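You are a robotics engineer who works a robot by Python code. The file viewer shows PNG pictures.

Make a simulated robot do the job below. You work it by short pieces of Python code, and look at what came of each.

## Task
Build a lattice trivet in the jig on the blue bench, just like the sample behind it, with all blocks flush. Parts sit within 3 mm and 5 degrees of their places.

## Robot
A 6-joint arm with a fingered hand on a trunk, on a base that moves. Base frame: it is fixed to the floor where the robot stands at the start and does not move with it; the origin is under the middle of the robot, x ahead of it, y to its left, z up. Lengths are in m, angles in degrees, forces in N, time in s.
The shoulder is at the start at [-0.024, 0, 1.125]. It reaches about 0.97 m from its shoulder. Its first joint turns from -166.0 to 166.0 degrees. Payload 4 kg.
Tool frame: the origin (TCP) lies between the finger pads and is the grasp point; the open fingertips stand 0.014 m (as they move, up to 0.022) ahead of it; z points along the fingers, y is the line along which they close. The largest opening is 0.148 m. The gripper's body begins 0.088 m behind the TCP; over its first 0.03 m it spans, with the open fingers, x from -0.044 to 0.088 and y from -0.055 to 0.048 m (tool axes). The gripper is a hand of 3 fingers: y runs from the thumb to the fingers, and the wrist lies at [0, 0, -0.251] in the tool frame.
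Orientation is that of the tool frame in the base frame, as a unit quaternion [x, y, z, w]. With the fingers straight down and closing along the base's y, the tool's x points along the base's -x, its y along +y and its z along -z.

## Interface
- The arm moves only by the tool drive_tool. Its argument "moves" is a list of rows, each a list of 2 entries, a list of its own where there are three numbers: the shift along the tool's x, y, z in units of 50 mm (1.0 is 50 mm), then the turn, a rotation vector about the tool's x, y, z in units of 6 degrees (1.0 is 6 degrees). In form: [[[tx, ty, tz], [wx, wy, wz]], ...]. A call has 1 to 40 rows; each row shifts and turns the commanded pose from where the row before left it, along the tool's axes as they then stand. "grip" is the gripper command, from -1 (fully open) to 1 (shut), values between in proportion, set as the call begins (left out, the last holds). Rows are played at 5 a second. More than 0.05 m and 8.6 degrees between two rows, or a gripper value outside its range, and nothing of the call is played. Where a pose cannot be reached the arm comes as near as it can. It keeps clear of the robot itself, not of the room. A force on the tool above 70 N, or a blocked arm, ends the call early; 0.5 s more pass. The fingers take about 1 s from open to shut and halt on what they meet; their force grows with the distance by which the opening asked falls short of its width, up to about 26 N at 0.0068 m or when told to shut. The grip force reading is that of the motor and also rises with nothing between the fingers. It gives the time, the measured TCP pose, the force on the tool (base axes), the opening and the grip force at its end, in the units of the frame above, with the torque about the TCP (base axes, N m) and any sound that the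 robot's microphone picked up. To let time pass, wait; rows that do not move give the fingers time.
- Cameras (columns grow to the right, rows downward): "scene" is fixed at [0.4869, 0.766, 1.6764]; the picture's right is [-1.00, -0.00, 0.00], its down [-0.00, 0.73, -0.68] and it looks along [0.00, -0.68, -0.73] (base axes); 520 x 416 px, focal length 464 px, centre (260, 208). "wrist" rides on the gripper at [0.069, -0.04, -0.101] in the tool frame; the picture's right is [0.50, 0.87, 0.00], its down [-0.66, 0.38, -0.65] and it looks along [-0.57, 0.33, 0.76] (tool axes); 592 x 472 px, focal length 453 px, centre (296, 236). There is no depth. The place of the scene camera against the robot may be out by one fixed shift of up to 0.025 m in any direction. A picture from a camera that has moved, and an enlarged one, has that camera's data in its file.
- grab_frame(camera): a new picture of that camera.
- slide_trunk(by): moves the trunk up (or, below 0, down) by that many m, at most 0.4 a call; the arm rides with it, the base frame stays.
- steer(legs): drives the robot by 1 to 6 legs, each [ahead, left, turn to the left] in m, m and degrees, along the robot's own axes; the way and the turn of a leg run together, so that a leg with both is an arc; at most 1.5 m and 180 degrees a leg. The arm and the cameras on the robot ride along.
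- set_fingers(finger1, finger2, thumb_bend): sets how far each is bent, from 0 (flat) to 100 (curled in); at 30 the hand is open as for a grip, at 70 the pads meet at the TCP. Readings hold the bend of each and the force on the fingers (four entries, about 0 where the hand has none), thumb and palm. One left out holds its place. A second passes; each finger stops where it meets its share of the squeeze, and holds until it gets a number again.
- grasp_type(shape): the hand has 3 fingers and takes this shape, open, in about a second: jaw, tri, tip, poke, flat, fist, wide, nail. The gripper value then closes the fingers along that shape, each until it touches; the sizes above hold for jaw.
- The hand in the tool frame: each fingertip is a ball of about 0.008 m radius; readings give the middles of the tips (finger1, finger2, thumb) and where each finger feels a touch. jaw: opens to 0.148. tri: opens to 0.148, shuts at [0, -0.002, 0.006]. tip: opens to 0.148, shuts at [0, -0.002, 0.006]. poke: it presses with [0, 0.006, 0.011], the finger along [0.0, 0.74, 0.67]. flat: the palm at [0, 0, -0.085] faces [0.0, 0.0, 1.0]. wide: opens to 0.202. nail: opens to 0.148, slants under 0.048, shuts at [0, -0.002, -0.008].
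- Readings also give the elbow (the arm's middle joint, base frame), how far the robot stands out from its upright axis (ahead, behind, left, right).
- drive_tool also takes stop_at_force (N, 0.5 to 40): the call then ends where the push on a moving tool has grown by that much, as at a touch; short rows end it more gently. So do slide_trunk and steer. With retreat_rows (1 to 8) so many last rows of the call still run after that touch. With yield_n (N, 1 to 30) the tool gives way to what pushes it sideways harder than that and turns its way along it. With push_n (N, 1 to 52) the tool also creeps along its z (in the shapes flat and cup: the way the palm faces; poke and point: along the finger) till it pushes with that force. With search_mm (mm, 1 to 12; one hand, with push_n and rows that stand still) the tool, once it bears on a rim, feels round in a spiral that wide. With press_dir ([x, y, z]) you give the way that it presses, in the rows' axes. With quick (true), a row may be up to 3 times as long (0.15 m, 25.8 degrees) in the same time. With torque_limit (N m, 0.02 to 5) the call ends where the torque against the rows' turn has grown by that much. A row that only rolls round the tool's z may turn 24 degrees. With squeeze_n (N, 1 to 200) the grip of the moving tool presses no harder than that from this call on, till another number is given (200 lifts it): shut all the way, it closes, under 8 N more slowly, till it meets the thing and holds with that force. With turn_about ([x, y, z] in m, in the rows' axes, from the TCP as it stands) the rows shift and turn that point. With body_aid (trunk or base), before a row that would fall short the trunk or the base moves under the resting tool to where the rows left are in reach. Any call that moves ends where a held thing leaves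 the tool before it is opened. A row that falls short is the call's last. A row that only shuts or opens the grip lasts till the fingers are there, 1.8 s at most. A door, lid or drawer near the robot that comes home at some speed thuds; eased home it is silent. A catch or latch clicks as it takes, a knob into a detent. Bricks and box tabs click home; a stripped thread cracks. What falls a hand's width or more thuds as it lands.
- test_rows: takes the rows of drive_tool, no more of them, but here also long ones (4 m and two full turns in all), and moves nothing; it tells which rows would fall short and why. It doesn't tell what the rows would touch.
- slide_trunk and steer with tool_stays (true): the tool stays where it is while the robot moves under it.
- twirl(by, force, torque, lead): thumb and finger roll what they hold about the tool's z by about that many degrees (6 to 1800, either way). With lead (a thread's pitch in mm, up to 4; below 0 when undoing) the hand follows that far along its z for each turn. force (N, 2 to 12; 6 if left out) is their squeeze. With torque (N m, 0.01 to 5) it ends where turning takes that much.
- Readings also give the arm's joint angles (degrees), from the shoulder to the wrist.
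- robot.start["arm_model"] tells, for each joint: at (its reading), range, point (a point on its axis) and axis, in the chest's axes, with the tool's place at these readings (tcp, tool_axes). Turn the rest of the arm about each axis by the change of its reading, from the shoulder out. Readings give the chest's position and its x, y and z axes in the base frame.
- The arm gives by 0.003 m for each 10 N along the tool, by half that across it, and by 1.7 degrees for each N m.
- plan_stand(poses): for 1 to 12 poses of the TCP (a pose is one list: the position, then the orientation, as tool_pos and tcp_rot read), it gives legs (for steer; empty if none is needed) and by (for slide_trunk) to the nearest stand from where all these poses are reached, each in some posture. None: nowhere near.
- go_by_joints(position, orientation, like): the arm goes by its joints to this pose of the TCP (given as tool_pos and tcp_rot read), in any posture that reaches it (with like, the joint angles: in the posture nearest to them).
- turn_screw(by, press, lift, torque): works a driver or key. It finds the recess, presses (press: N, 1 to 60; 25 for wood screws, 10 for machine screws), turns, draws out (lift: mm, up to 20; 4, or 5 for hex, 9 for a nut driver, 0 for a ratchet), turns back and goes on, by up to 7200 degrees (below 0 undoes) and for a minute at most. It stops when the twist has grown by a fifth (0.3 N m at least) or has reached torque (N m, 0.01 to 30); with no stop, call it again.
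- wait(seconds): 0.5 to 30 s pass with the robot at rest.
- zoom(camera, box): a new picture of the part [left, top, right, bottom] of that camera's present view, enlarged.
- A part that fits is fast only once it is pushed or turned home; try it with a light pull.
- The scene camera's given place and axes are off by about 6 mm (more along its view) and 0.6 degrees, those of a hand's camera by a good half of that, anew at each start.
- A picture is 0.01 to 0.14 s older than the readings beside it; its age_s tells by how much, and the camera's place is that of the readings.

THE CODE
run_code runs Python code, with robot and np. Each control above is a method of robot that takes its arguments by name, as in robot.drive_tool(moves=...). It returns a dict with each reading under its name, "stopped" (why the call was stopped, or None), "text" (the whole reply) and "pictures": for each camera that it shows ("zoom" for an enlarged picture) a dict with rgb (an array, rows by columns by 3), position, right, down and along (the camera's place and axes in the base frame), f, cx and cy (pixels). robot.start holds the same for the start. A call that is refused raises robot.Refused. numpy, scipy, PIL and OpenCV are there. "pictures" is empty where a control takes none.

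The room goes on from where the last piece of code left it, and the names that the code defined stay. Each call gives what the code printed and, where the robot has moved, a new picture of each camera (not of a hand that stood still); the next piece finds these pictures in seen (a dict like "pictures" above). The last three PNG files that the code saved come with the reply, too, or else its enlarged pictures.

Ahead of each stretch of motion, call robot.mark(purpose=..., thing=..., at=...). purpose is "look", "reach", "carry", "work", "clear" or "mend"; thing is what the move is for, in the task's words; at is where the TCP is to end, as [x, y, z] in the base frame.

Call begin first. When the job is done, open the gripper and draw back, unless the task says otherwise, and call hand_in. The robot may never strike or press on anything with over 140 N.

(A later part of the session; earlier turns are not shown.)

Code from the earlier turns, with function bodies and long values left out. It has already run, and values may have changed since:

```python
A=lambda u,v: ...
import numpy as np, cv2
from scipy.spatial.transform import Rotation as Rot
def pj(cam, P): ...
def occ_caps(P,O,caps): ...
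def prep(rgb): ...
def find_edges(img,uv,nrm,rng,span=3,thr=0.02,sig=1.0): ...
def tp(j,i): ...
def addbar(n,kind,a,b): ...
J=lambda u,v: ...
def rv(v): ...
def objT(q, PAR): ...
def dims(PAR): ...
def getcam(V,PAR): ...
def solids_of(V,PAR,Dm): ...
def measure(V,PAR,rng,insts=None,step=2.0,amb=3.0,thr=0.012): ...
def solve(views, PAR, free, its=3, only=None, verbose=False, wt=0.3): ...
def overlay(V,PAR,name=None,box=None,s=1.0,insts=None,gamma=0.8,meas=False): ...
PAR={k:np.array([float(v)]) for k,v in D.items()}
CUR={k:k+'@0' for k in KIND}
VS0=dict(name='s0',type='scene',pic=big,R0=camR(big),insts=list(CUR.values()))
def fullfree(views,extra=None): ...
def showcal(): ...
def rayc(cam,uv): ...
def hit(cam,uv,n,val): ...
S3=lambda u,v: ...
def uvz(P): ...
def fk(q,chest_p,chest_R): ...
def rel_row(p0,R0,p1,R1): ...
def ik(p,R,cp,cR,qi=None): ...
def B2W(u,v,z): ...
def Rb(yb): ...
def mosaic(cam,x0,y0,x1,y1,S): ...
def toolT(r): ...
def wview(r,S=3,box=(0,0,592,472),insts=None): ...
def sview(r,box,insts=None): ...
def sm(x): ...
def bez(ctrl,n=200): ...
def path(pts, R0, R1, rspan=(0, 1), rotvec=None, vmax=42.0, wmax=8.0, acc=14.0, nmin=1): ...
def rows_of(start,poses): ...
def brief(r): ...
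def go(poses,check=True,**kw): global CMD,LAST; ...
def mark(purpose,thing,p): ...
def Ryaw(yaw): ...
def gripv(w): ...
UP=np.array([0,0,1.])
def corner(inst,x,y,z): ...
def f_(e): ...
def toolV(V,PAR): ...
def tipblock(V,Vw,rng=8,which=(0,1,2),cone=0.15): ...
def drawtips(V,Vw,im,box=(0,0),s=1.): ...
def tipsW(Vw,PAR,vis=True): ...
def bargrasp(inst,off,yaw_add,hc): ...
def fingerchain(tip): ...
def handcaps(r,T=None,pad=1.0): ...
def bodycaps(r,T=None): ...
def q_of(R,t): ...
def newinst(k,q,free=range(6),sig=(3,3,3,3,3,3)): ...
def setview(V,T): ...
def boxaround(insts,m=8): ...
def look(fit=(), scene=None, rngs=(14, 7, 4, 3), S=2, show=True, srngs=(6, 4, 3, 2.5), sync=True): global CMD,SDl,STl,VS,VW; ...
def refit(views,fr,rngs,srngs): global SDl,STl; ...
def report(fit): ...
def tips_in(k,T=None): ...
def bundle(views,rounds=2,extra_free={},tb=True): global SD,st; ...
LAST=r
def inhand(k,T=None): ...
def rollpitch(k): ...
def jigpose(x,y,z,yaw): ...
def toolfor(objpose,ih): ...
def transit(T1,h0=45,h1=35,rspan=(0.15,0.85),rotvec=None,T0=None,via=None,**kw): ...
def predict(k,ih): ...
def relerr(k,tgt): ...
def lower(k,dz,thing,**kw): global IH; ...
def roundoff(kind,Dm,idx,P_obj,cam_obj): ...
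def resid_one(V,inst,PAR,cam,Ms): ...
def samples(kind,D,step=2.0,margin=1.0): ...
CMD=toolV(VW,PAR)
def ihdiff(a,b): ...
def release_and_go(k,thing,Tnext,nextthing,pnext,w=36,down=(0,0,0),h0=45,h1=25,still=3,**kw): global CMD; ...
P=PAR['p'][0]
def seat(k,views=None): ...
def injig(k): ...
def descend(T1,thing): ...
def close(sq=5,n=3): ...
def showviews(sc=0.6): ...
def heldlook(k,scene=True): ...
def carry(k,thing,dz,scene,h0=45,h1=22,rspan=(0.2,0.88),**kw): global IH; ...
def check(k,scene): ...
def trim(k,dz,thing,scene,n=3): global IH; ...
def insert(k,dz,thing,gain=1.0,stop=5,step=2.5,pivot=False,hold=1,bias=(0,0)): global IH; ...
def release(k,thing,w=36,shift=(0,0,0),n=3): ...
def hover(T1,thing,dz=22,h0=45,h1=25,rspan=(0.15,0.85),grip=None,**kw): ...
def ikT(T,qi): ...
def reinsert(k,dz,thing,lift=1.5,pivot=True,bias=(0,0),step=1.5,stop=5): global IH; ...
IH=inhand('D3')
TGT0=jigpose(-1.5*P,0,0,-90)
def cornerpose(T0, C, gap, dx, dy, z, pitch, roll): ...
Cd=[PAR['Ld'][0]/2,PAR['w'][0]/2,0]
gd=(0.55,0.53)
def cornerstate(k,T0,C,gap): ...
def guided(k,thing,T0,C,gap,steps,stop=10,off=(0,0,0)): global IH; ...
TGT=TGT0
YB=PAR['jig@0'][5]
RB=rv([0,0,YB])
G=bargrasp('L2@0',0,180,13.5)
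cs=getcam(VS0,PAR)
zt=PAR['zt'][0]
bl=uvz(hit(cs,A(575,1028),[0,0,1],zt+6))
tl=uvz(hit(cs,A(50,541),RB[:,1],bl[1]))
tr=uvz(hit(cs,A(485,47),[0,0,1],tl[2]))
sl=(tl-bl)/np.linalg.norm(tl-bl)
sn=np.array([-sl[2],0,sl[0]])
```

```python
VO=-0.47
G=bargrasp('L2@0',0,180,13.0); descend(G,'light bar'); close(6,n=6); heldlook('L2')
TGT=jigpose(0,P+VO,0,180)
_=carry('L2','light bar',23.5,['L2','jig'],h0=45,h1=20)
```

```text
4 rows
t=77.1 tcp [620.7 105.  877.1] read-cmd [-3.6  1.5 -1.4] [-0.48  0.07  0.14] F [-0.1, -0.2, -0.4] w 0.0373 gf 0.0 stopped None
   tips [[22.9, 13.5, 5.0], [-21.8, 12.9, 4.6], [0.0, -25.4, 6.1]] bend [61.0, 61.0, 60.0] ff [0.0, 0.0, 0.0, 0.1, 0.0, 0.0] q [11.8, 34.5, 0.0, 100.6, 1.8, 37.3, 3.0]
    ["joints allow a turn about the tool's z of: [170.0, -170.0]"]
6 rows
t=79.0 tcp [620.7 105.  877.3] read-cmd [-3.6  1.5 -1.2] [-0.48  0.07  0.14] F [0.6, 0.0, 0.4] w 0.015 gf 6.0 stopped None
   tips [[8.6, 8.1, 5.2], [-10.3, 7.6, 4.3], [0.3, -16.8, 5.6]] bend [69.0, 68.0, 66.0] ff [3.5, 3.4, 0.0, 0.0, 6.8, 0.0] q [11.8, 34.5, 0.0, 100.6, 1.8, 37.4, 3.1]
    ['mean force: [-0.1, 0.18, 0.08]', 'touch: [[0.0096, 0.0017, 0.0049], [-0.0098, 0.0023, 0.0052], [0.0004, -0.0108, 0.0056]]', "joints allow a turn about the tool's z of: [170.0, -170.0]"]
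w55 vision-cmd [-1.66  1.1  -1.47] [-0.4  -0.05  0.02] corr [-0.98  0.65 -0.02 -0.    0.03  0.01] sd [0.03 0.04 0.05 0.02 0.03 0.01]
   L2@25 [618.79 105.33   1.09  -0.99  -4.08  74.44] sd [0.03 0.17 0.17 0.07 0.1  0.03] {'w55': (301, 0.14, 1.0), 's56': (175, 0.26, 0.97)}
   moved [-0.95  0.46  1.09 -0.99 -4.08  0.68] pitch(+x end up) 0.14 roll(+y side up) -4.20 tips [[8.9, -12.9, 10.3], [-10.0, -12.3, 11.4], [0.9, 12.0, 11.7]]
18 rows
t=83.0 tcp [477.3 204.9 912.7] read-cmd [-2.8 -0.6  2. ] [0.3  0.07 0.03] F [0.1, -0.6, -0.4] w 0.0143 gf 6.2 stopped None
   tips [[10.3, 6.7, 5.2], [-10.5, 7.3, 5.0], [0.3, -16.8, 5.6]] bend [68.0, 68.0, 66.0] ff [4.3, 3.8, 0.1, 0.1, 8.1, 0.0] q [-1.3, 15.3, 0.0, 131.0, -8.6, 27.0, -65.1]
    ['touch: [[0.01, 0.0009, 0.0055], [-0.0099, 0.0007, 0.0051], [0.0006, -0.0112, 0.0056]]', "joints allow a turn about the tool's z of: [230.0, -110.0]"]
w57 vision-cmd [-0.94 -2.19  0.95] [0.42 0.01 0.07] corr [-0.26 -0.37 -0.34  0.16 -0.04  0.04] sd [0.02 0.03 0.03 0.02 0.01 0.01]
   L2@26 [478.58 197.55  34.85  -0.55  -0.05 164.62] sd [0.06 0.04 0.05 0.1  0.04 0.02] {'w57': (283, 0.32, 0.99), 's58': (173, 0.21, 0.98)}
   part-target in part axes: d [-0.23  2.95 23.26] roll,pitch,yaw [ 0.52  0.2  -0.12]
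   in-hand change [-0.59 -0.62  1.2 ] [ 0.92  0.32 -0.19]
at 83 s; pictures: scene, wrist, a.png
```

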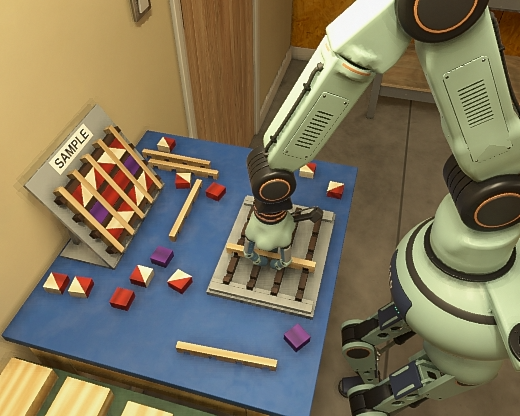

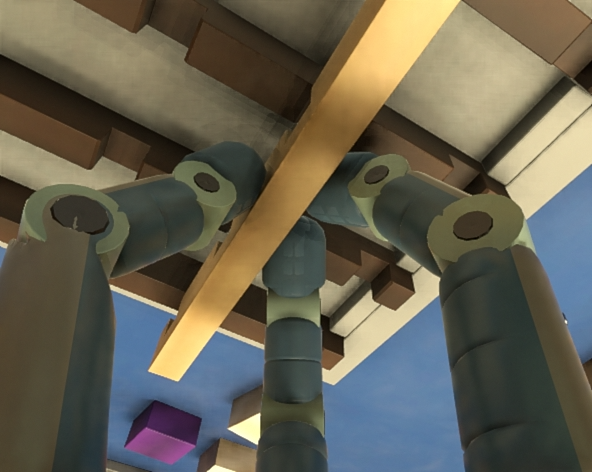

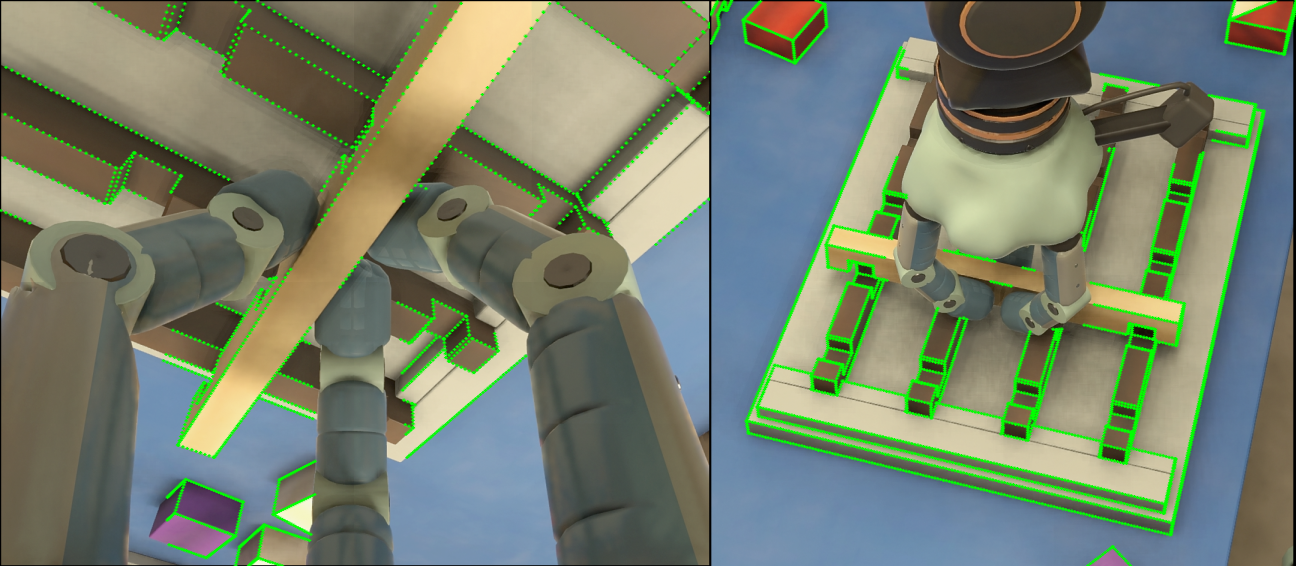

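```python
def blend(K):
    # CMD was the aim before the look (VW['cmd']); move it only part of the way to what was seen
    global CMD
    a=VW['cmd']; b=toolV(VW,PAR); w=np.degrees(Rot.from_matrix(b[1]@a[1].T).as_rotvec()); CMD=(a[0]+K*(b[0]-a[0]),rv(w*K)@a[1])
def inhand(k,T=None):
    t,R=T or toolV(VW,PAR); Ro,to=objT(PAR[CUR[k]],PAR); return R.T@Ro,R.T@(to-t)
def tips_in(k,T=None):
    t,R=T or toolV(VW,PAR); Ro,to=objT(PAR[CUR[k]],PAR); return (((np.array(LAST['fingertips'])*1000)@R.T+t-to)@Ro).round(1)
blend(0.6)
IH=inhand('L2'); T1=toolfor((TGT[0],TGT[1]+UP*21),IH); mark('carry','light bar',toolfor((TGT[0],TGT[1]+UP*6),IH)[0])
go(path([CMD[0],T1[0]],CMD[1],T1[1],vmax=5,acc=3,wmax=2.0,nmin=4),check=False,squeeze_n=9)
_=check('L2',['L2','jig']); blend(0.45); print(tips_in('L2'))
```

```text
4 rows
t=84.1 tcp [477.9 206.4 910.2] read-cmd [-1.8  0.3  0.7] [-0.09  0.03 -0.39] F [-1.0, -0.3, -0.2] w 0.0148 gf 9.4 stopped None
   tips [[9.7, 5.7, 5.4], [-9.6, 5.7, 5.4], [0.3, -16.8, 5.6]] bend [69.0, 68.0, 65.0] ff [6.3, 5.8, 0.0, 0.0, 11.9, 0.0] q [-1.2, 15.8, 0.0, 130.8, -7.5, 26.8, -66.1]
    ['touch: [[0.0084, 0.0008, 0.0065], [-0.0103, 0.0003, 0.0069], [0.0004, -0.0118, 0.0057]]', "joints allow a turn about the tool's z of: [240.0, -100.0]"]
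w59 vision-cmd [ 0.49 -1.25 -0.03] [-0.02 -0.01 -0.19] corr [ 1.49 -1.19 -0.75  0.11 -0.12  0.06] sd [0.02 0.03 0.03 0.02 0.01 0.01]
   L2@27 [479.38 199.12  32.81   0.07   1.06 164.44] sd [0.05 0.03 0.05 0.1  0.04 0.02] {'w59': (277, 0.34, 0.99), 's60': (181, 0.23, 0.98)}
   part-target in part axes: d [-0.59  1.22 21.22] roll,pitch,yaw [ 0.21 -1.04 -0.31]
   in-hand change [ 0.2  -0.15 -0.24] [ 0.19 -1.06 -0.12]
[[ 10.6 -11.1  11.2]
 [ -8.7 -11.   11.6]
 [  1.3  11.4  12.4]]
at 84 s; pictures: scene, wrist, a.png
```

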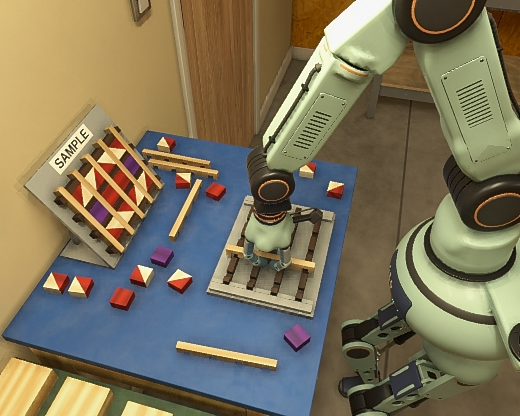

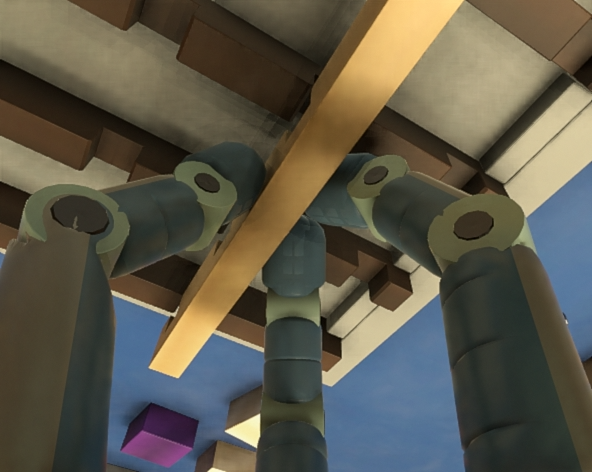

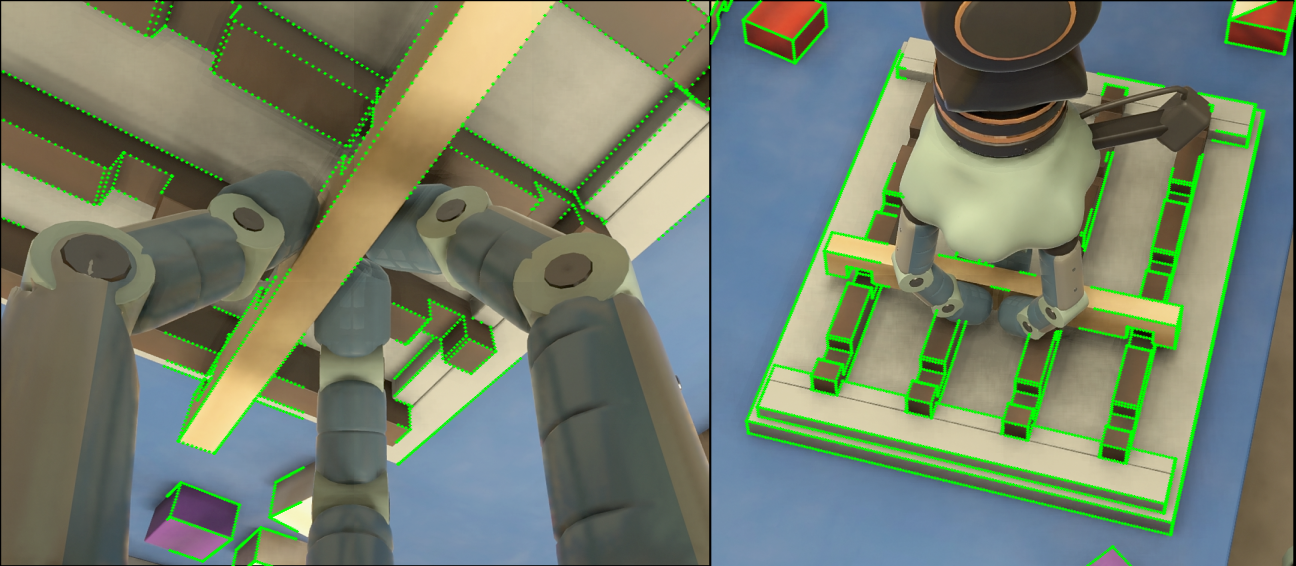

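```python
blend(0.8)
r=insert('L2',7.0,'light bar',hold=1,step=2.5,stop=7); _=check('L2',['L2','jig']); print(tips_in('L2'))
```

```text
7 rows
t=85.8 tcp [479.5 206.8 897.1] read-cmd [-0.1  0.6  1.9] [-0.02  0.08 -0.03] F [0.3, -0.8, 5.2] w 0.0141 gf 8.7 stopped None
   tips [[6.4, 7.4, 4.3], [-8.1, 7.3, 3.2], [0.3, -16.8, 5.6]] bend [71.0, 70.0, 65.0] ff [10.9, 6.5, 0.1, 0.0, 9.8, 0.0] q [-1.4, 17.3, 0.0, 131.8, -8.6, 23.3, -65.2]
    ['touch: [[0.008, 0.0042, 0.0042], [-0.0049, 0.0023, 0.0052], [0.0007, -0.0126, 0.0061]]', "joints allow a turn about the tool's z of: [230.0, -110.0]"]
w61 vision-cmd [0.21 0.25 1.66] [ 0.02 -0.    0.22] corr [-0.7  -0.81 -0.22  0.03 -0.21  0.09] sd [0.02 0.02 0.03 0.02 0.01 0.01]
   L2@28 [479.73 201.06  20.52   1.08  -0.4  164.61] sd [0.07 0.04 0.04 0.1  0.04 0.02] {'w61': (278, 0.31, 0.98), 's62': (170, 0.25, 0.99)}
   part-target in part axes: d [-0.41 -0.74  8.93] roll,pitch,yaw [-1.14  0.1  -0.13]
   in-hand change [-0.26  0.42 -0.28] [-1.12  0.1  -0.35]
[[  7.6 -12.6  11.8]
 [ -6.9 -12.6  13.2]
 [  1.5  11.6  12.3]]
at 86 s; pictures: scene, wrist, a.png
```

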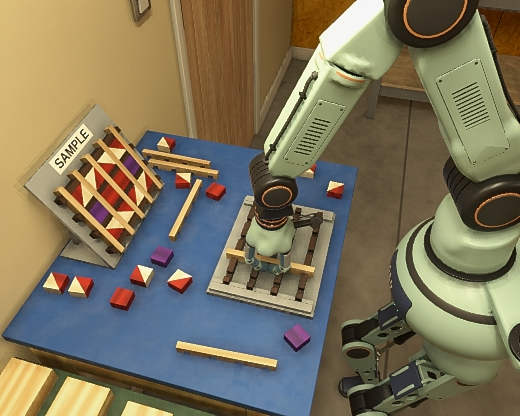

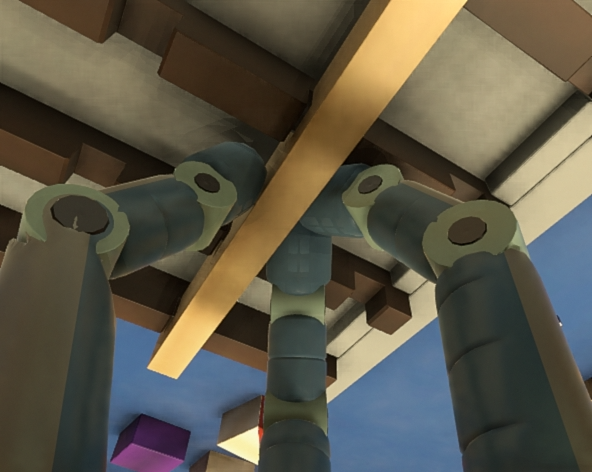

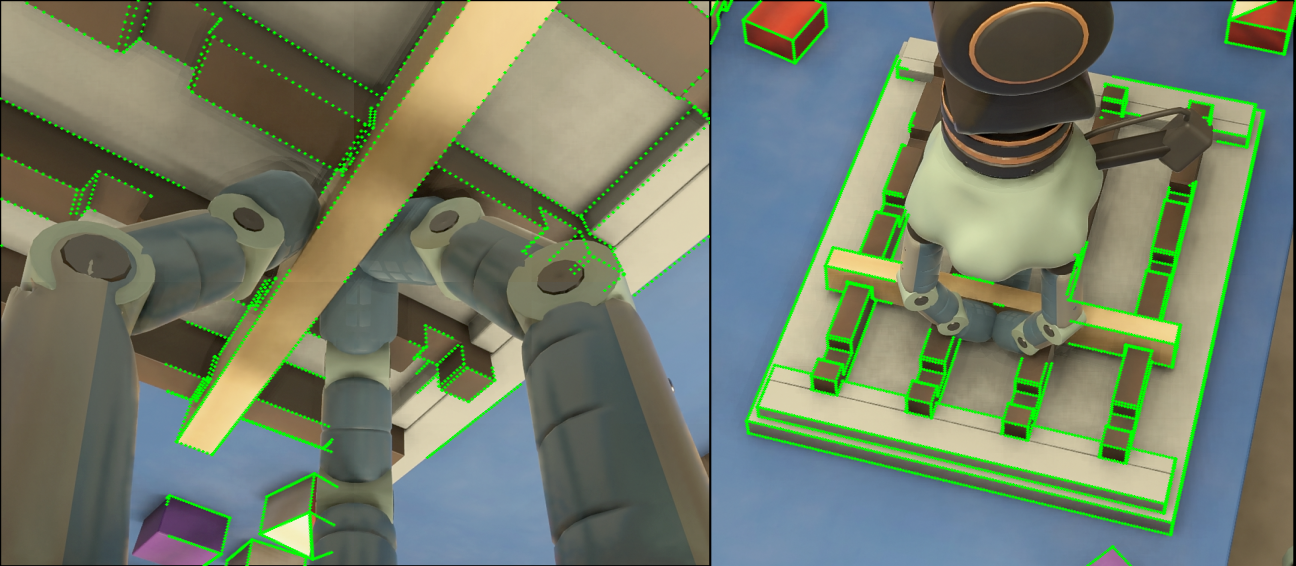

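```python
mark('clear','light bar',CMD[0])
r=robot.set_fingers(finger1=66,finger2=66,thumb_bend=61); LAST=r; brief(r)
newinst('L2',q_of(TGT[0],TGT[1]+UP*2),sig=(3,3,8,8,8,3))
look(fit=['L2'],scene=['L2','jig'],rngs=(40,24,14,8,4,3),srngs=(14,10,6,4,3,2.5)); relerr('L2',TGT); print(tips_in('L2'))
```

```text
t=87.0 tcp [478.5 206.8 895.5] read-cmd [-1.3  0.4 -1.4] [-0.04  0.09 -0.01] F [0.5, -0.4, 3.4] w 0.0187 gf 3.4 stopped None
   tips [[7.5, 8.0, 1.4], [-9.7, 7.1, 1.1], [0.1, -24.9, 6.0]] bend [71.0, 70.0, 62.0] ff [3.8, 2.7, 0.1, 0.1, 0.0, 0.0] q [-1.4, 17.4, 0.0, 131.7, -8.6, 23.1, -65.2]
    ['mean force: [0.32, -0.39, 2.74]', 'touch: [[0.0179, 0.0104, 0.0028], [-0.0206, 0.0121, 0.0039], -]']
w63 vision-cmd [ 0.61 -0.21 -0.87] [ 0.14 -0.   -0.  ] corr [-0.46 -0.81 -0.75  0.16 -0.17  0.11] sd [0.02 0.02 0.04 0.03 0.01 0.01]
   L2@29 [479.95 201.37  16.4    2.62  -2.37 164.27] sd [0.08 0.04 0.08 0.1  0.06 0.02] {'w63': (244, 0.41, 0.93), 's64': (102, 1.91, 0.53)}
   poor: {('w63', 'D1@12'): (137, 3.21, 0.23), ('w63', 'D4@24'): (26, 2.66, 0.19), ('s64', 'D1@12'): (88, 2.59, 0.32), ('s64', 'L2@29'): (102, 1.91, 0.53)}
   part-target in part axes: d [-0.55 -1.1   4.82] roll,pitch,yaw [-3.16  1.58 -0.47]
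[[  7.9 -13.7  17.6]
 [ -9.3 -12.9  17.9]
 [  0.3  19.5  16.4]]
at 87 s; pictures: scene, wrist, a.png
```

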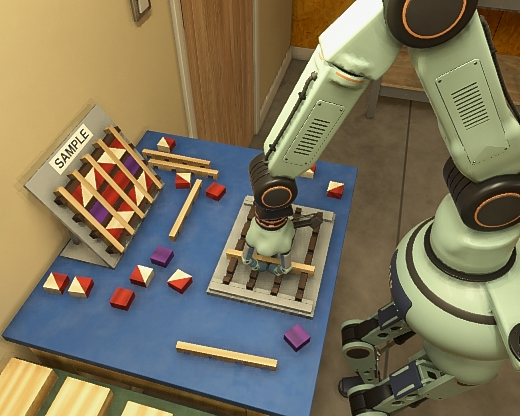

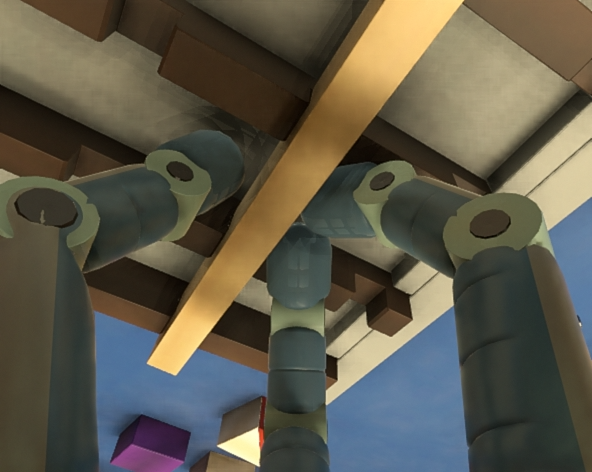

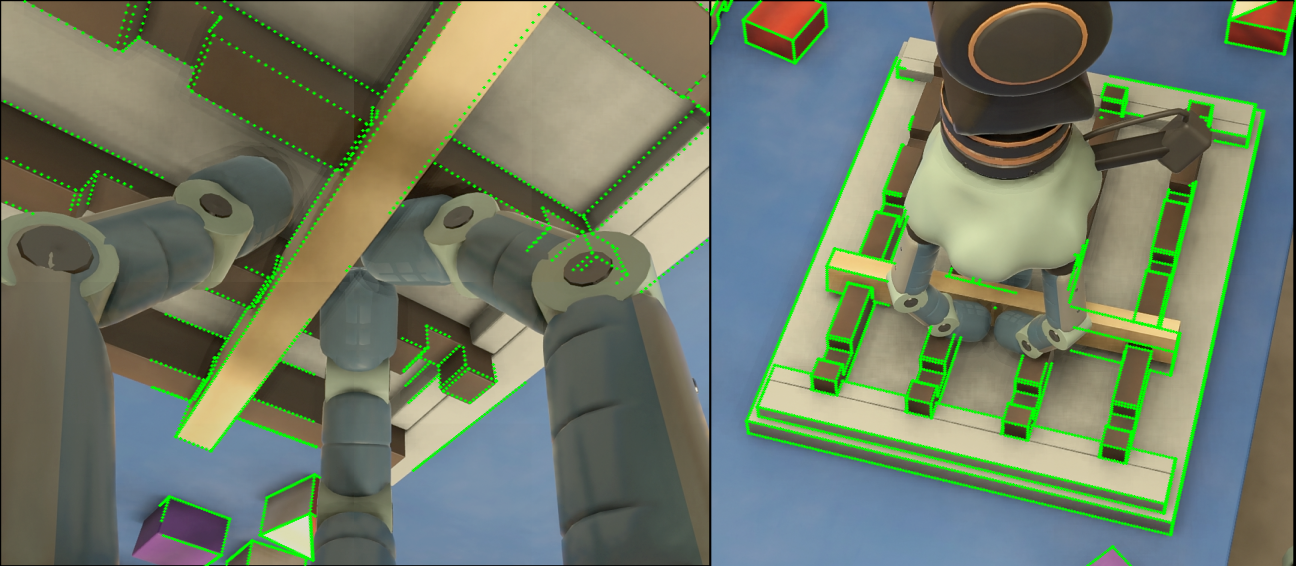

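```python
a,Ra=CMD; mark('clear','light bar',a+UP*16)
go([(a+UP*2.5+RB[:,1]*0.8,Ra),(a+UP*8+RB[:,1]*1.8,Ra),(a+UP*14+RB[:,1]*2,Ra),(a+UP*16+RB[:,1]*2,Ra)])
newinst('L2',q_of(TGT[0],TGT[1]+UP*2),sig=(3,3,8,8,8,3))
look(fit=['L2'],scene=['L2','jig'],rngs=(40,24,14,8,4,3),srngs=(14,10,6,4,3,2.5)); relerr('L2',TGT); print(tips_in('L2'))
```

```text
4 rows
t=88.4 tcp [479.6 210.6 909.8] read-cmd [-1.4  2.4 -2.2] [-0.3   0.1  -0.14] F [-0.3, -0.6, 0.1] w 0.0213 gf 0.2 stopped None
   tips [[13.9, 9.8, 5.8], [-14.4, 8.5, 6.7], [0.1, -24.9, 6.0]] bend [65.0, 65.0, 62.0] ff [0.0, 0.1, 0.0, 0.1, 0.1, 0.0] q [-2.0, 15.3, 0.0, 131.5, -8.1, 25.6, -65.2]
    ["joints allow a turn about the tool's z of: [230.0, -100.0]"]
w65 vision-cmd [-1.1  1.3 -1.6] [-0.13  0.02 -0.02] corr [ 0.63 -1.73  0.87  0.15 -0.14  0.13] sd [0.02 0.02 0.03 0.02 0.01 0.01]
   L2@30 [479.5  200.62  11.47   0.35  -0.25 164.61] sd [0.06 0.06 0.05 0.19 0.07 0.02] {'w65': (221, 0.3, 0.96), 's66': (148, 0.27, 0.97)}
   part-target in part axes: d [-0.31 -0.25 -0.12] roll,pitch,yaw [-0.4   0.15 -0.13]
[[ 15.7 -18.3  32.7]
 [-12.6 -17.   32.5]
 [  1.9  16.3  34.8]]
at 88 s; pictures: scene, wrist, a.png
```

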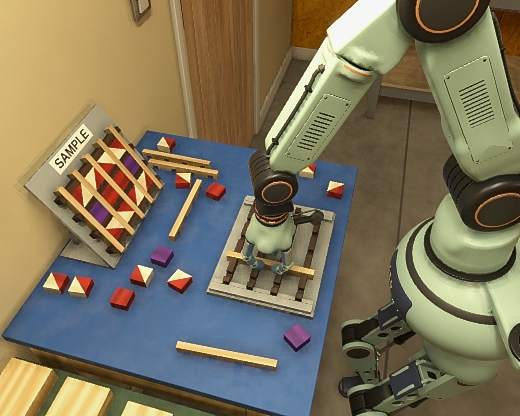

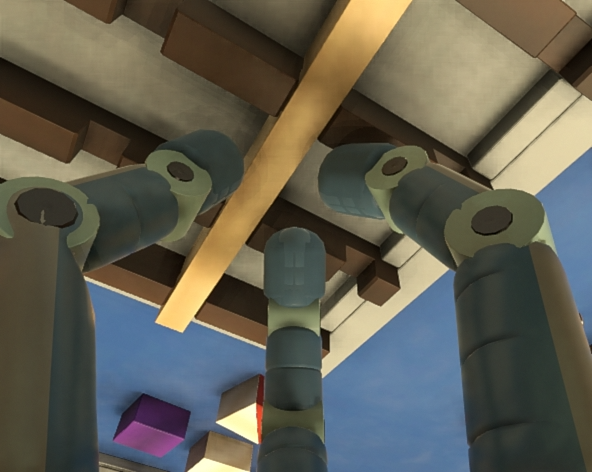

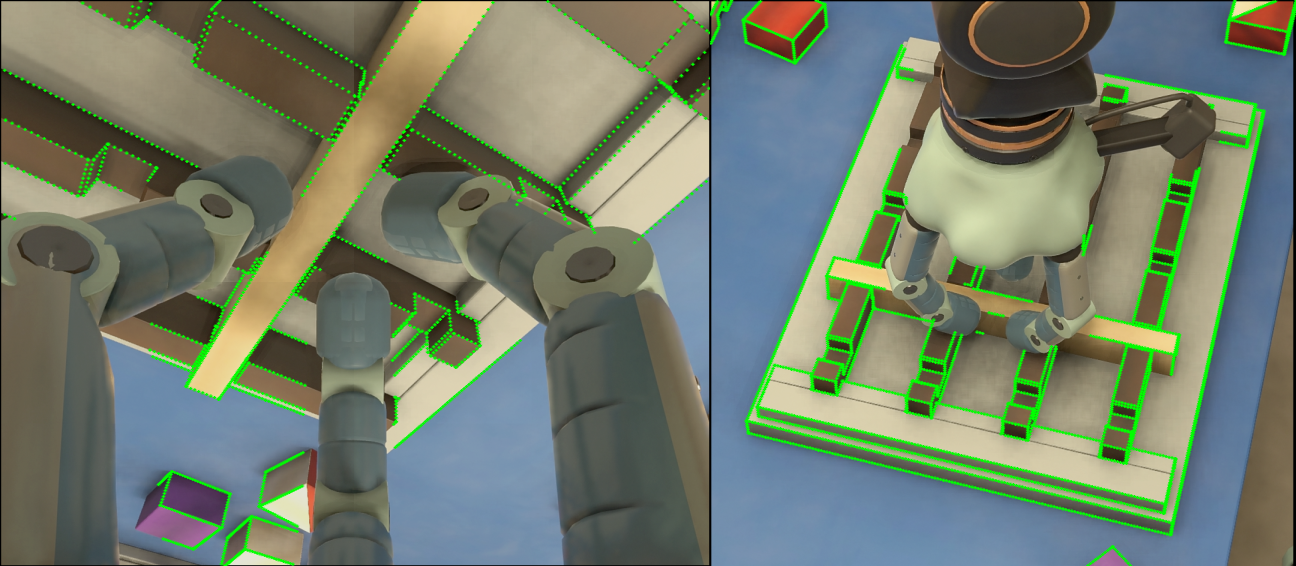

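```python
seat('L2'); blend(0.7)
G=bargrasp('L3@0',0,180,15.5); hover(G,'light bar',h0=25,h1=22,grip=gripv(34),rspan=(0.08,0.88))
for k in ('D1','D2','D3','D4'): newinst(k,PAR[CUR[k]],free=[0,1,5],sig=(1,1,1,1,1,1))
look(fit=['D1','D2','D3','D4'],scene=['jig','L3'],rngs=(24,14,8,4,3)); blend(0.7); print(tips_in('L3'),[injig(k) for k in ('D1','D2','D3','D4')])
```

```text
seated L2@30 [  0.31  49.76  -0.     0.     0.   179.85] {'w65': (184, 0.59, 0.98), 's66': (171, 0.6, 0.98)}
16 rows
t=92.0 tcp [678.5  28.2 904.2] read-cmd [-0.5 -0.1  1.2] [-0.23  0.11 -0.33] F [-1.0, 0.1, 0.2] w 0.0329 gf 0.1 stopped None
   tips [[22.2, 13.0, 6.1], [-22.4, 12.9, 6.2], [0.1, -24.9, 6.0]] bend [61.0, 61.0, 62.0] ff [0.1, 0.0, 0.1, 0.0, 0.1, 0.0] q [18.3, 40.9, 0.0, 81.8, 2.9, 50.1, -5.4]
    ["joints allow a turn about the tool's z of: [170.0, -160.0]"]
w67 vision-cmd [ 0.19 -0.66  1.13] [-0.13 -0.03 -0.25] corr [1.18 0.85 0.98 0.05 0.02 0.14] sd [0.03 0.08 0.11 0.03 0.02 0.01]
   D1@31 [ 490.2   145.59   11.59    0.      0.   -105.34] sd [0.02 0.05 0.02] {'s68': (393, 0.19, 0.98)}
   D2@32 [ 538.6   132.13   11.59    0.      0.   -105.27] sd [0.02 0.05 0.02] {'s68': (402, 0.18, 0.98)}
   D3@33 [ 442.08  158.88   11.59    0.      0.   -105.23] sd [0.02 0.05 0.02] {'s68': (395, 0.28, 0.99)}
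   D4@34 [ 393.58  172.09   11.59    0.      0.   -105.37] sd [0.03 0.05 0.02] {'s68': (327, 0.32, 0.98)}
[[ 21.5 -18.2  38.5]
 [-23.1 -18.   38.5]
 [ -0.4  19.8  38.6]] [array([ 25.12,  -0.39,  -0.  ,   0.  ,   0.  , -90.09]), array([ 75.35,  -0.64,  -0.  ,   0.  ,   0.  , -90.01]), array([-24.81,  -0.23,  -0.  ,   0.  ,   0.  , -89.98]), array([-75.08,  -0.25,  -0.  ,   0.  ,   0.  , -90.12])]
at 92 s; pictures: scene, wrist, a.png
```

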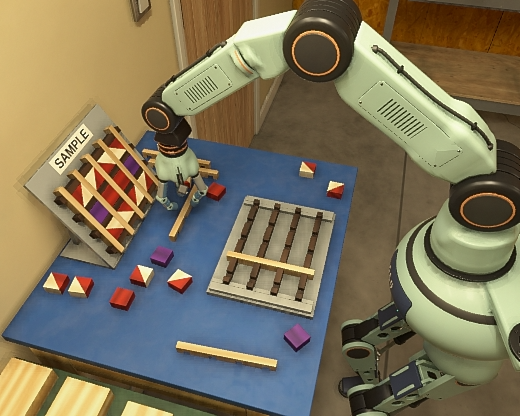

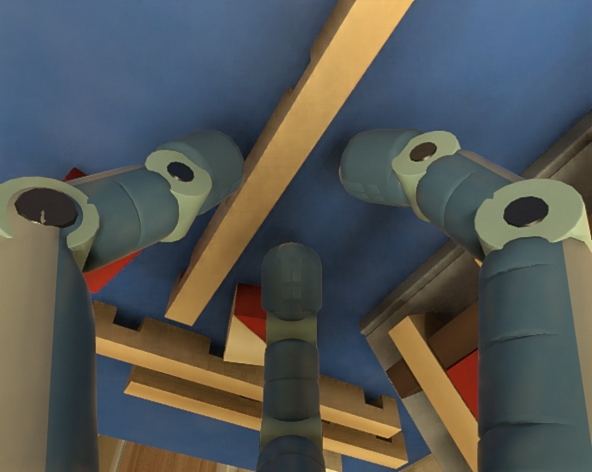

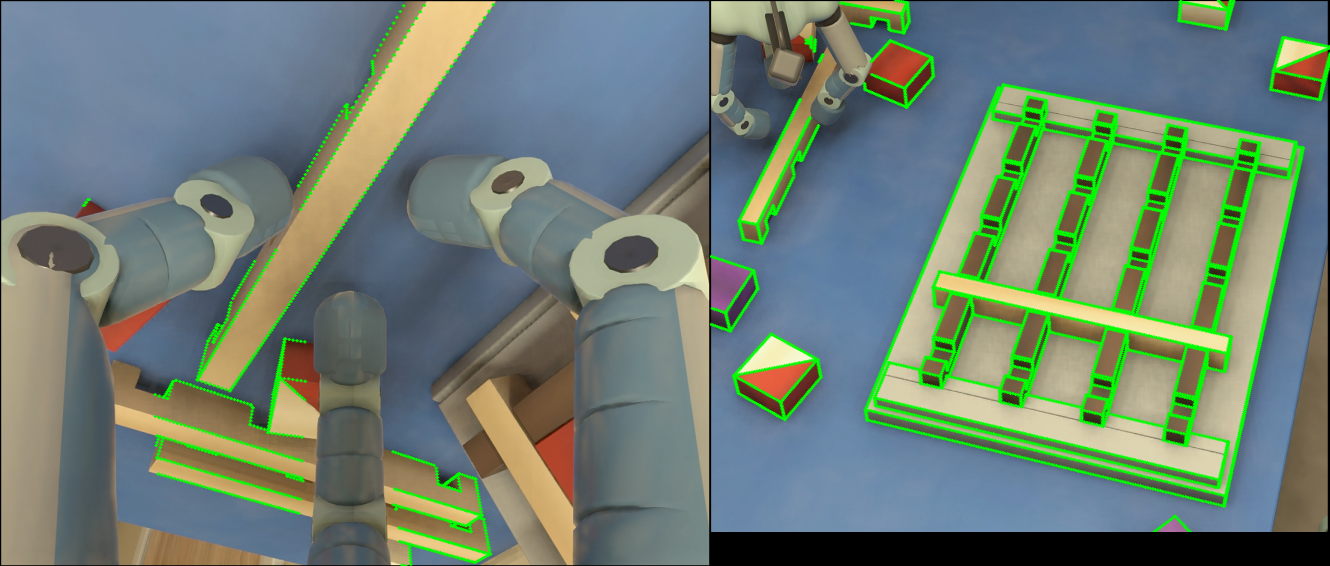

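```python
VO=-0.38
G=bargrasp('L3@0',0,180,15.0); descend(G,'light bar'); close(8,n=6); heldlook('L3'); blend(0.6)
```

```text
4 rows
t=93.3 tcp [676.6  30.4 879.9] read-cmd [-2.4  2.1 -0.6] [-0.16  0.02  0.24] F [-0.6, -0.2, 0.1] w 0.0329 gf 0.2 stopped None
   tips [[22.2, 13.0, 6.1], [-22.4, 12.9, 6.2], [0.1, -24.9, 6.0]] bend [61.0, 61.0, 62.0] ff [0.0, 0.0, 0.0, 0.0, 0.0, 0.0] q [18.0, 42.8, 0.0, 82.7, 3.0, 47.3, -5.9]
    ["joints allow a turn about the tool's z of: [170.0, -160.0]"]
6 rows
t=95.0 tcp [676.6  30.4 879.9] read-cmd [-2.4  2.1 -0.6] [-0.16  0.02  0.24] F [-0.6, -0.1, -0.8] w 0.0151 gf 7.7 stopped None
   tips [[9.4, 8.5, 3.8], [-8.1, 8.3, 4.4], [-0.1, -16.0, 6.3]] bend [69.0, 69.0, 66.0] ff [5.2, 4.5, 0.1, 0.1, 9.6, 0.0] q [18.0, 42.7, 0.0, 82.7, 3.0, 47.3, -5.9]
    ['mean force: [0.04, 0.06, 0.14]', 'touch: [[0.0088, 0.0017, 0.0052], [-0.009, 0.0011, 0.0056], [0.0, -0.0109, 0.0058]]', "joints allow a turn about the tool's z of: [170.0, -160.0]"]
w69 vision-cmd [-1.51  1.14  0.07] [-0.08 -0.05  0.21] corr [ 0.48 -0.41 -0.65  0.09 -0.05 -0.05] sd [0.05 0.17 0.15 0.04 0.04 0.02]
   L3@35 [674.37  29.51   1.28  -0.94  -4.73  76.44] sd [0.05 0.24 0.22 0.07 0.1  0.03] {'w69': (280, 0.14, 0.99), 's70': (186, 0.21, 0.98)}
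   moved [ 0.04 -0.    1.28 -0.94 -4.73  0.65] pitch(+x end up) 0.19 roll(+y side up) -4.82 tips [[10.1, -12.9, 14.9], [-7.4, -12.5, 14.4], [0.8, 11.8, 14.5]]
at 95 s; pictures: scene, wrist, a.png
```

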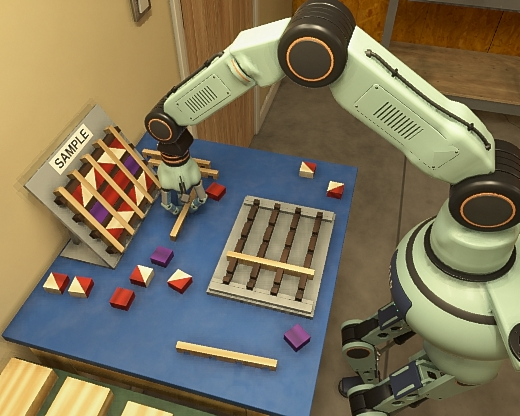

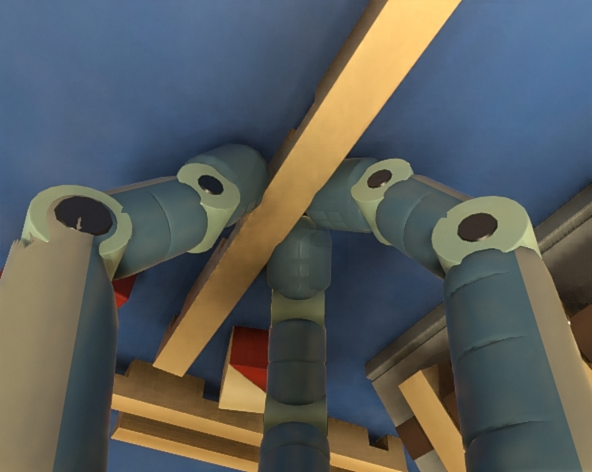

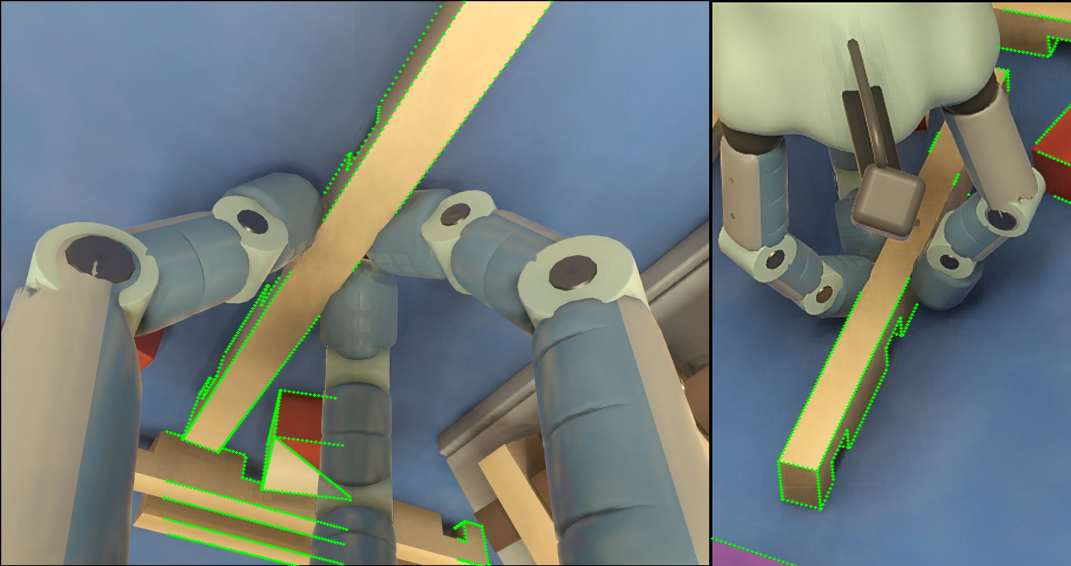

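```python
TGT=jigpose(0.15,VO,0,180)
_=carry('L3','light bar',23,['L3','jig'],h0=45,h1=20,rspan=(0.25,0.88)); blend(0.75); print(tips_in('L3'))
```

```text
18 rows
t=99.1 tcp [465.5 157.  914.3] read-cmd [-1.1  0.1  0.7] [-0.18  0.   -0.19] F [0.0, 0.1, -0.2] w 0.0152 gf 8.1 stopped None
   tips [[7.0, 7.7, 3.3], [-8.0, 8.1, 2.6], [0.4, -17.6, 5.4]] bend [70.0, 70.0, 65.0] ff [5.0, 4.2, 0.1, 0.1, 8.2, 0.0] q [5.6, 14.3, 0.0, 132.7, -9.4, 26.3, -71.3]
    ['touch: [[0.0065, 0.0027, 0.0045], [-0.0075, 0.0022, 0.0043], [-0.0001, -0.0117, 0.0059]]', "joints allow a turn about the tool's z of: [240.0, -100.0]"]
w71 vision-cmd [-0.19 -0.73  0.  ] [-0.11 -0.09 -0.04] corr [ 1.84 -1.08  0.31  0.01 -0.25  0.02] sd [0.02 0.02 0.03 0.02 0.01 0.01]
   L3@36 [466.55 150.99  34.13   0.37  -0.47 163.76] sd [0.06 0.03 0.04 0.09 0.04 0.02] {'w71': (277, 0.26, 0.99), 's72': (174, 0.28, 0.99)}
   part-target in part axes: d [-0.73  1.03 22.54] roll,pitch,yaw [-0.49  0.35 -0.98]
   in-hand change [-0.68 -0.2   0.49] [-0.57  0.23 -0.94]
[[  8.5 -12.4  15.9]
 [ -6.5 -13.   16.6]
 [  1.7  12.9  16.1]]
at 99 s; pictures: scene, wrist, a.png
```

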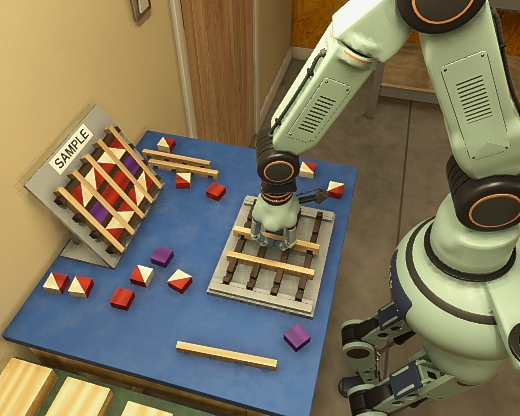

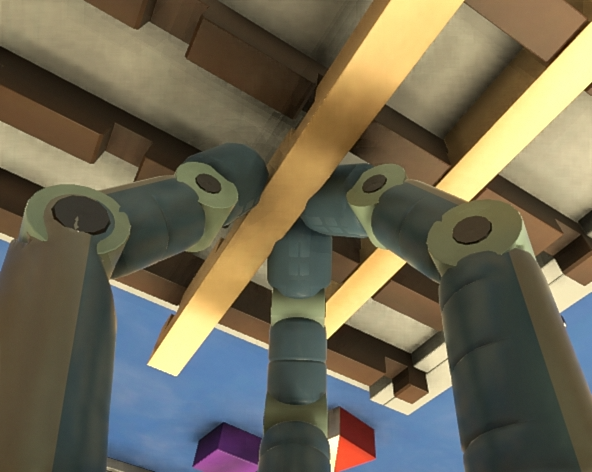

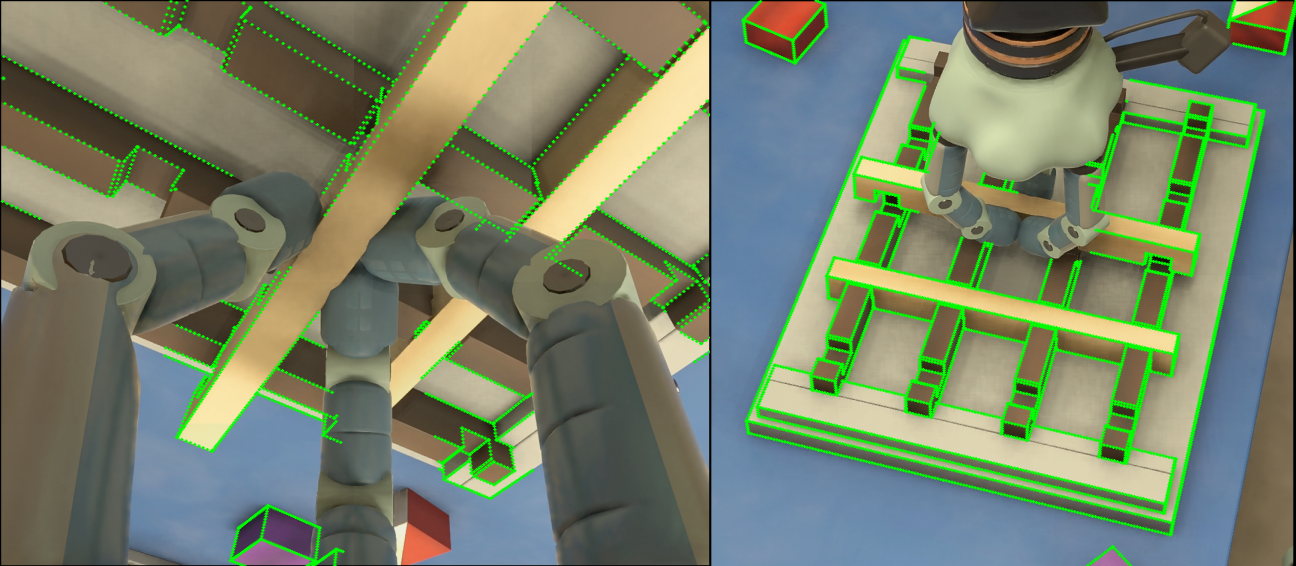

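```python
r=insert('L3',6.0,'light bar',hold=2,step=2.8,stop=6); _=check('L3',['L3','jig']); print(tips_in('L3'))
```

```text
8 rows
t=101.0 tcp [465.  157.2 898.1] read-cmd [-1.1 -0.3  1.1] [-0.21  0.09 -0.12] F [0.6, 0.3, -0.2] w 0.0162 gf 8.6 stopped None
   tips [[6.3, 7.7, 2.5], [-8.0, 8.1, 2.6], [-0.4, -15.3, 5.9]] bend [70.0, 70.0, 66.0] ff [6.9, 4.4, 0.1, 0.0, 8.5, 0.0] q [5.1, 16.9, 0.0, 132.6, -11.5, 24.3, -69.7]
    ['touch: [[0.0057, 0.0043, 0.0053], [-0.0063, 0.0025, 0.0042], [0.0003, -0.0111, 0.0049]]', "joints allow a turn about the tool's z of: [240.0, -100.0]"]
w73 vision-cmd [ 0.58 -0.6   0.32] [-0.16  0.05 -0.11] corr [-0.2  -0.31  0.66  0.07 -0.04 -0.05] sd [0.02 0.02 0.03 0.02 0.01 0.01]
   L3@37 [466.12 151.76  18.69   0.28   0.8  164.73] sd [0.06 0.04 0.04 0.1  0.04 0.02] {'w73': (235, 0.23, 1.0), 's74': (170, 0.31, 0.98)}
   part-target in part axes: d [-0.11  0.4   7.1 ] roll,pitch,yaw [-0.06 -0.84 -0.02]
   in-hand change [ 0.6   0.02 -0.77] [-0.23 -0.84  0.1 ]
[[  7.4 -12.5  15.8]
 [ -6.9 -13.   15.8]
 [  0.5  10.7  14.7]]
at 101 s; pictures: scene, wrist, a.png
```

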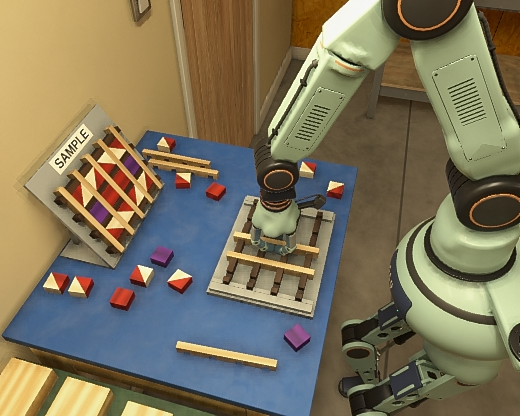

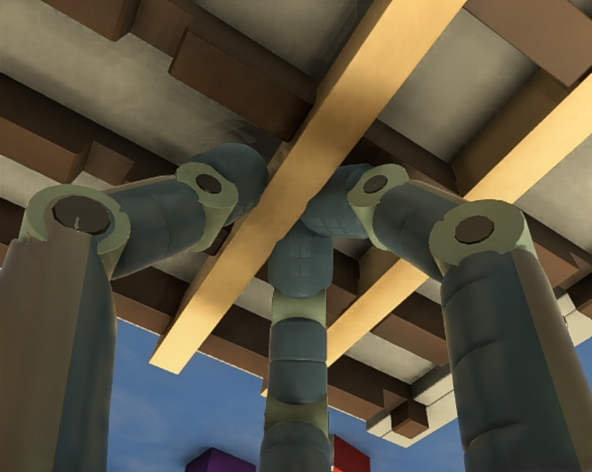

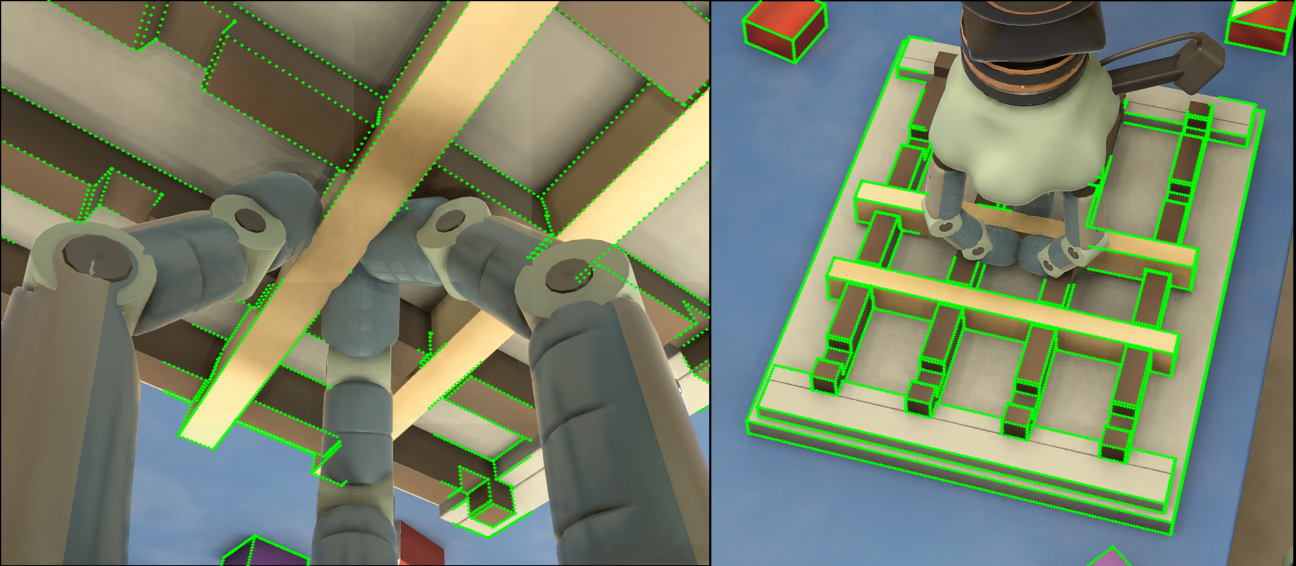

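```python
def letgo_light(k):
    global LAST
    mark('clear','light bar',CMD[0]+UP*16)
    LAST=robot.set_fingers(finger1=66,finger2=66,thumb_bend=61); brief(LAST)
    newinst(k,q_of(*TGT),sig=(2,2,3,3,3,2))
def leave(T1,thing,dz=22,h0=25,h1=22,rspan=(0.1,0.85),side=1.8,grip=None,**kw):
    a,Ra=CMD; s=Ra[:,1]*side; pre=[(a+UP*2.5+s*0.45,Ra),(a+UP*8+s,Ra)]
    ps=transit((T1[0]+UP*dz,T1[1]),T0=pre[-1],h0=h0,h1=h1,rspan=rspan,vmax=42,acc=12,**kw)
    mark('reach',thing,T1[0]); extra={} if grip is None else dict(grip=grip)
    return go(pre+ps,**extra)
def descend(T1,thing,grip=None,**kw):
    mark('reach',thing,T1[0]); a=CMD[0]; b=T1[0]; extra={} if grip is None else dict(grip=grip)
    return go(path(bez([a,np.r_[b[:2],a[2]*.6+b[2]*.4],b]),CMD[1],T1[1],rspan=(0,0.6),vmax=12,acc=4 if grip else 6),**extra,**kw)
blend(0.6); letgo_light('L3')
G=bargrasp('L1@0',0,0,15.0); leave(G,'light bar',h0=30)
look(fit=['L3'],scene=['jig','L1'],rngs=(24,14,8,4,3),srngs=(12,8,5,3,2.5)); relerr('L3',TGT); blend(0.7); print(tips_in('L1'))
```

```text
t=102.3 tcp [464.6 157.2 898.6] read-cmd [-1.8  0.1  1.4] [-0.11  0.06 -0.05] F [-0.4, 0.1, 2.8] w 0.0217 gf 1.9 stopped None
   tips [[10.0, 9.2, 0.8], [-11.9, 10.3, 1.5], [0.4, -26.0, 7.0]] bend [70.0, 68.0, 61.0] ff [1.8, 2.6, 0.1, 0.0, 0.0, 0.1] q [5.1, 16.8, 0.0, 132.7, -11.5, 24.3, -69.7]
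    ['mean force: [0.57, 0.28, 0.84]', 'touch: [[0.0161, 0.0094, 0.005], [-0.0207, 0.0132, 0.005], -]']
13 rows
t=105.5 tcp [560.8 400.4 903.3] read-cmd [-1.6 -0.2  0.8] [0.13 0.1  0.16] F [-0.1, -0.1, -0.7] w 0.0208 gf 0.1 stopped None
   tips [[12.9, 8.2, 5.6], [-12.1, 8.3, 5.5], [-0.3, -25.1, 5.8]] bend [66.0, 66.0, 61.0] ff [0.0, 0.0, 0.0, 0.0, 0.0, 0.0] q [-23.2, 28.5, 0.0, 107.7, -4.8, 36.8, -52.0]
    ["joints allow a turn about the tool's z of: [220.0, -120.0]"]
w75 vision-cmd [0.19 0.85 0.77] [ 0.09 -0.01  0.2 ] corr [ 0.56 -0.06  0.34  0.01 -0.09  0.05] sd [0.15 0.06 0.19 0.08 0.08 0.03]
   L3@38 [466.06 153.25  12.32   0.28   0.31 164.49] sd [0.32 1.16 1.57 0.4  0.8  0.64] {'s76': (99, 0.15, 0.99)}
   part-target in part axes: d [ 0.35 -1.03  0.73] roll,pitch,yaw [-0.18 -0.37 -0.25]
[[-12.9  13.8  38.2]
 [ 12.1  14.   38.3]
 [  0.4 -19.4  37.9]]
at 105 s; pictures: scene, wrist, a.png
```

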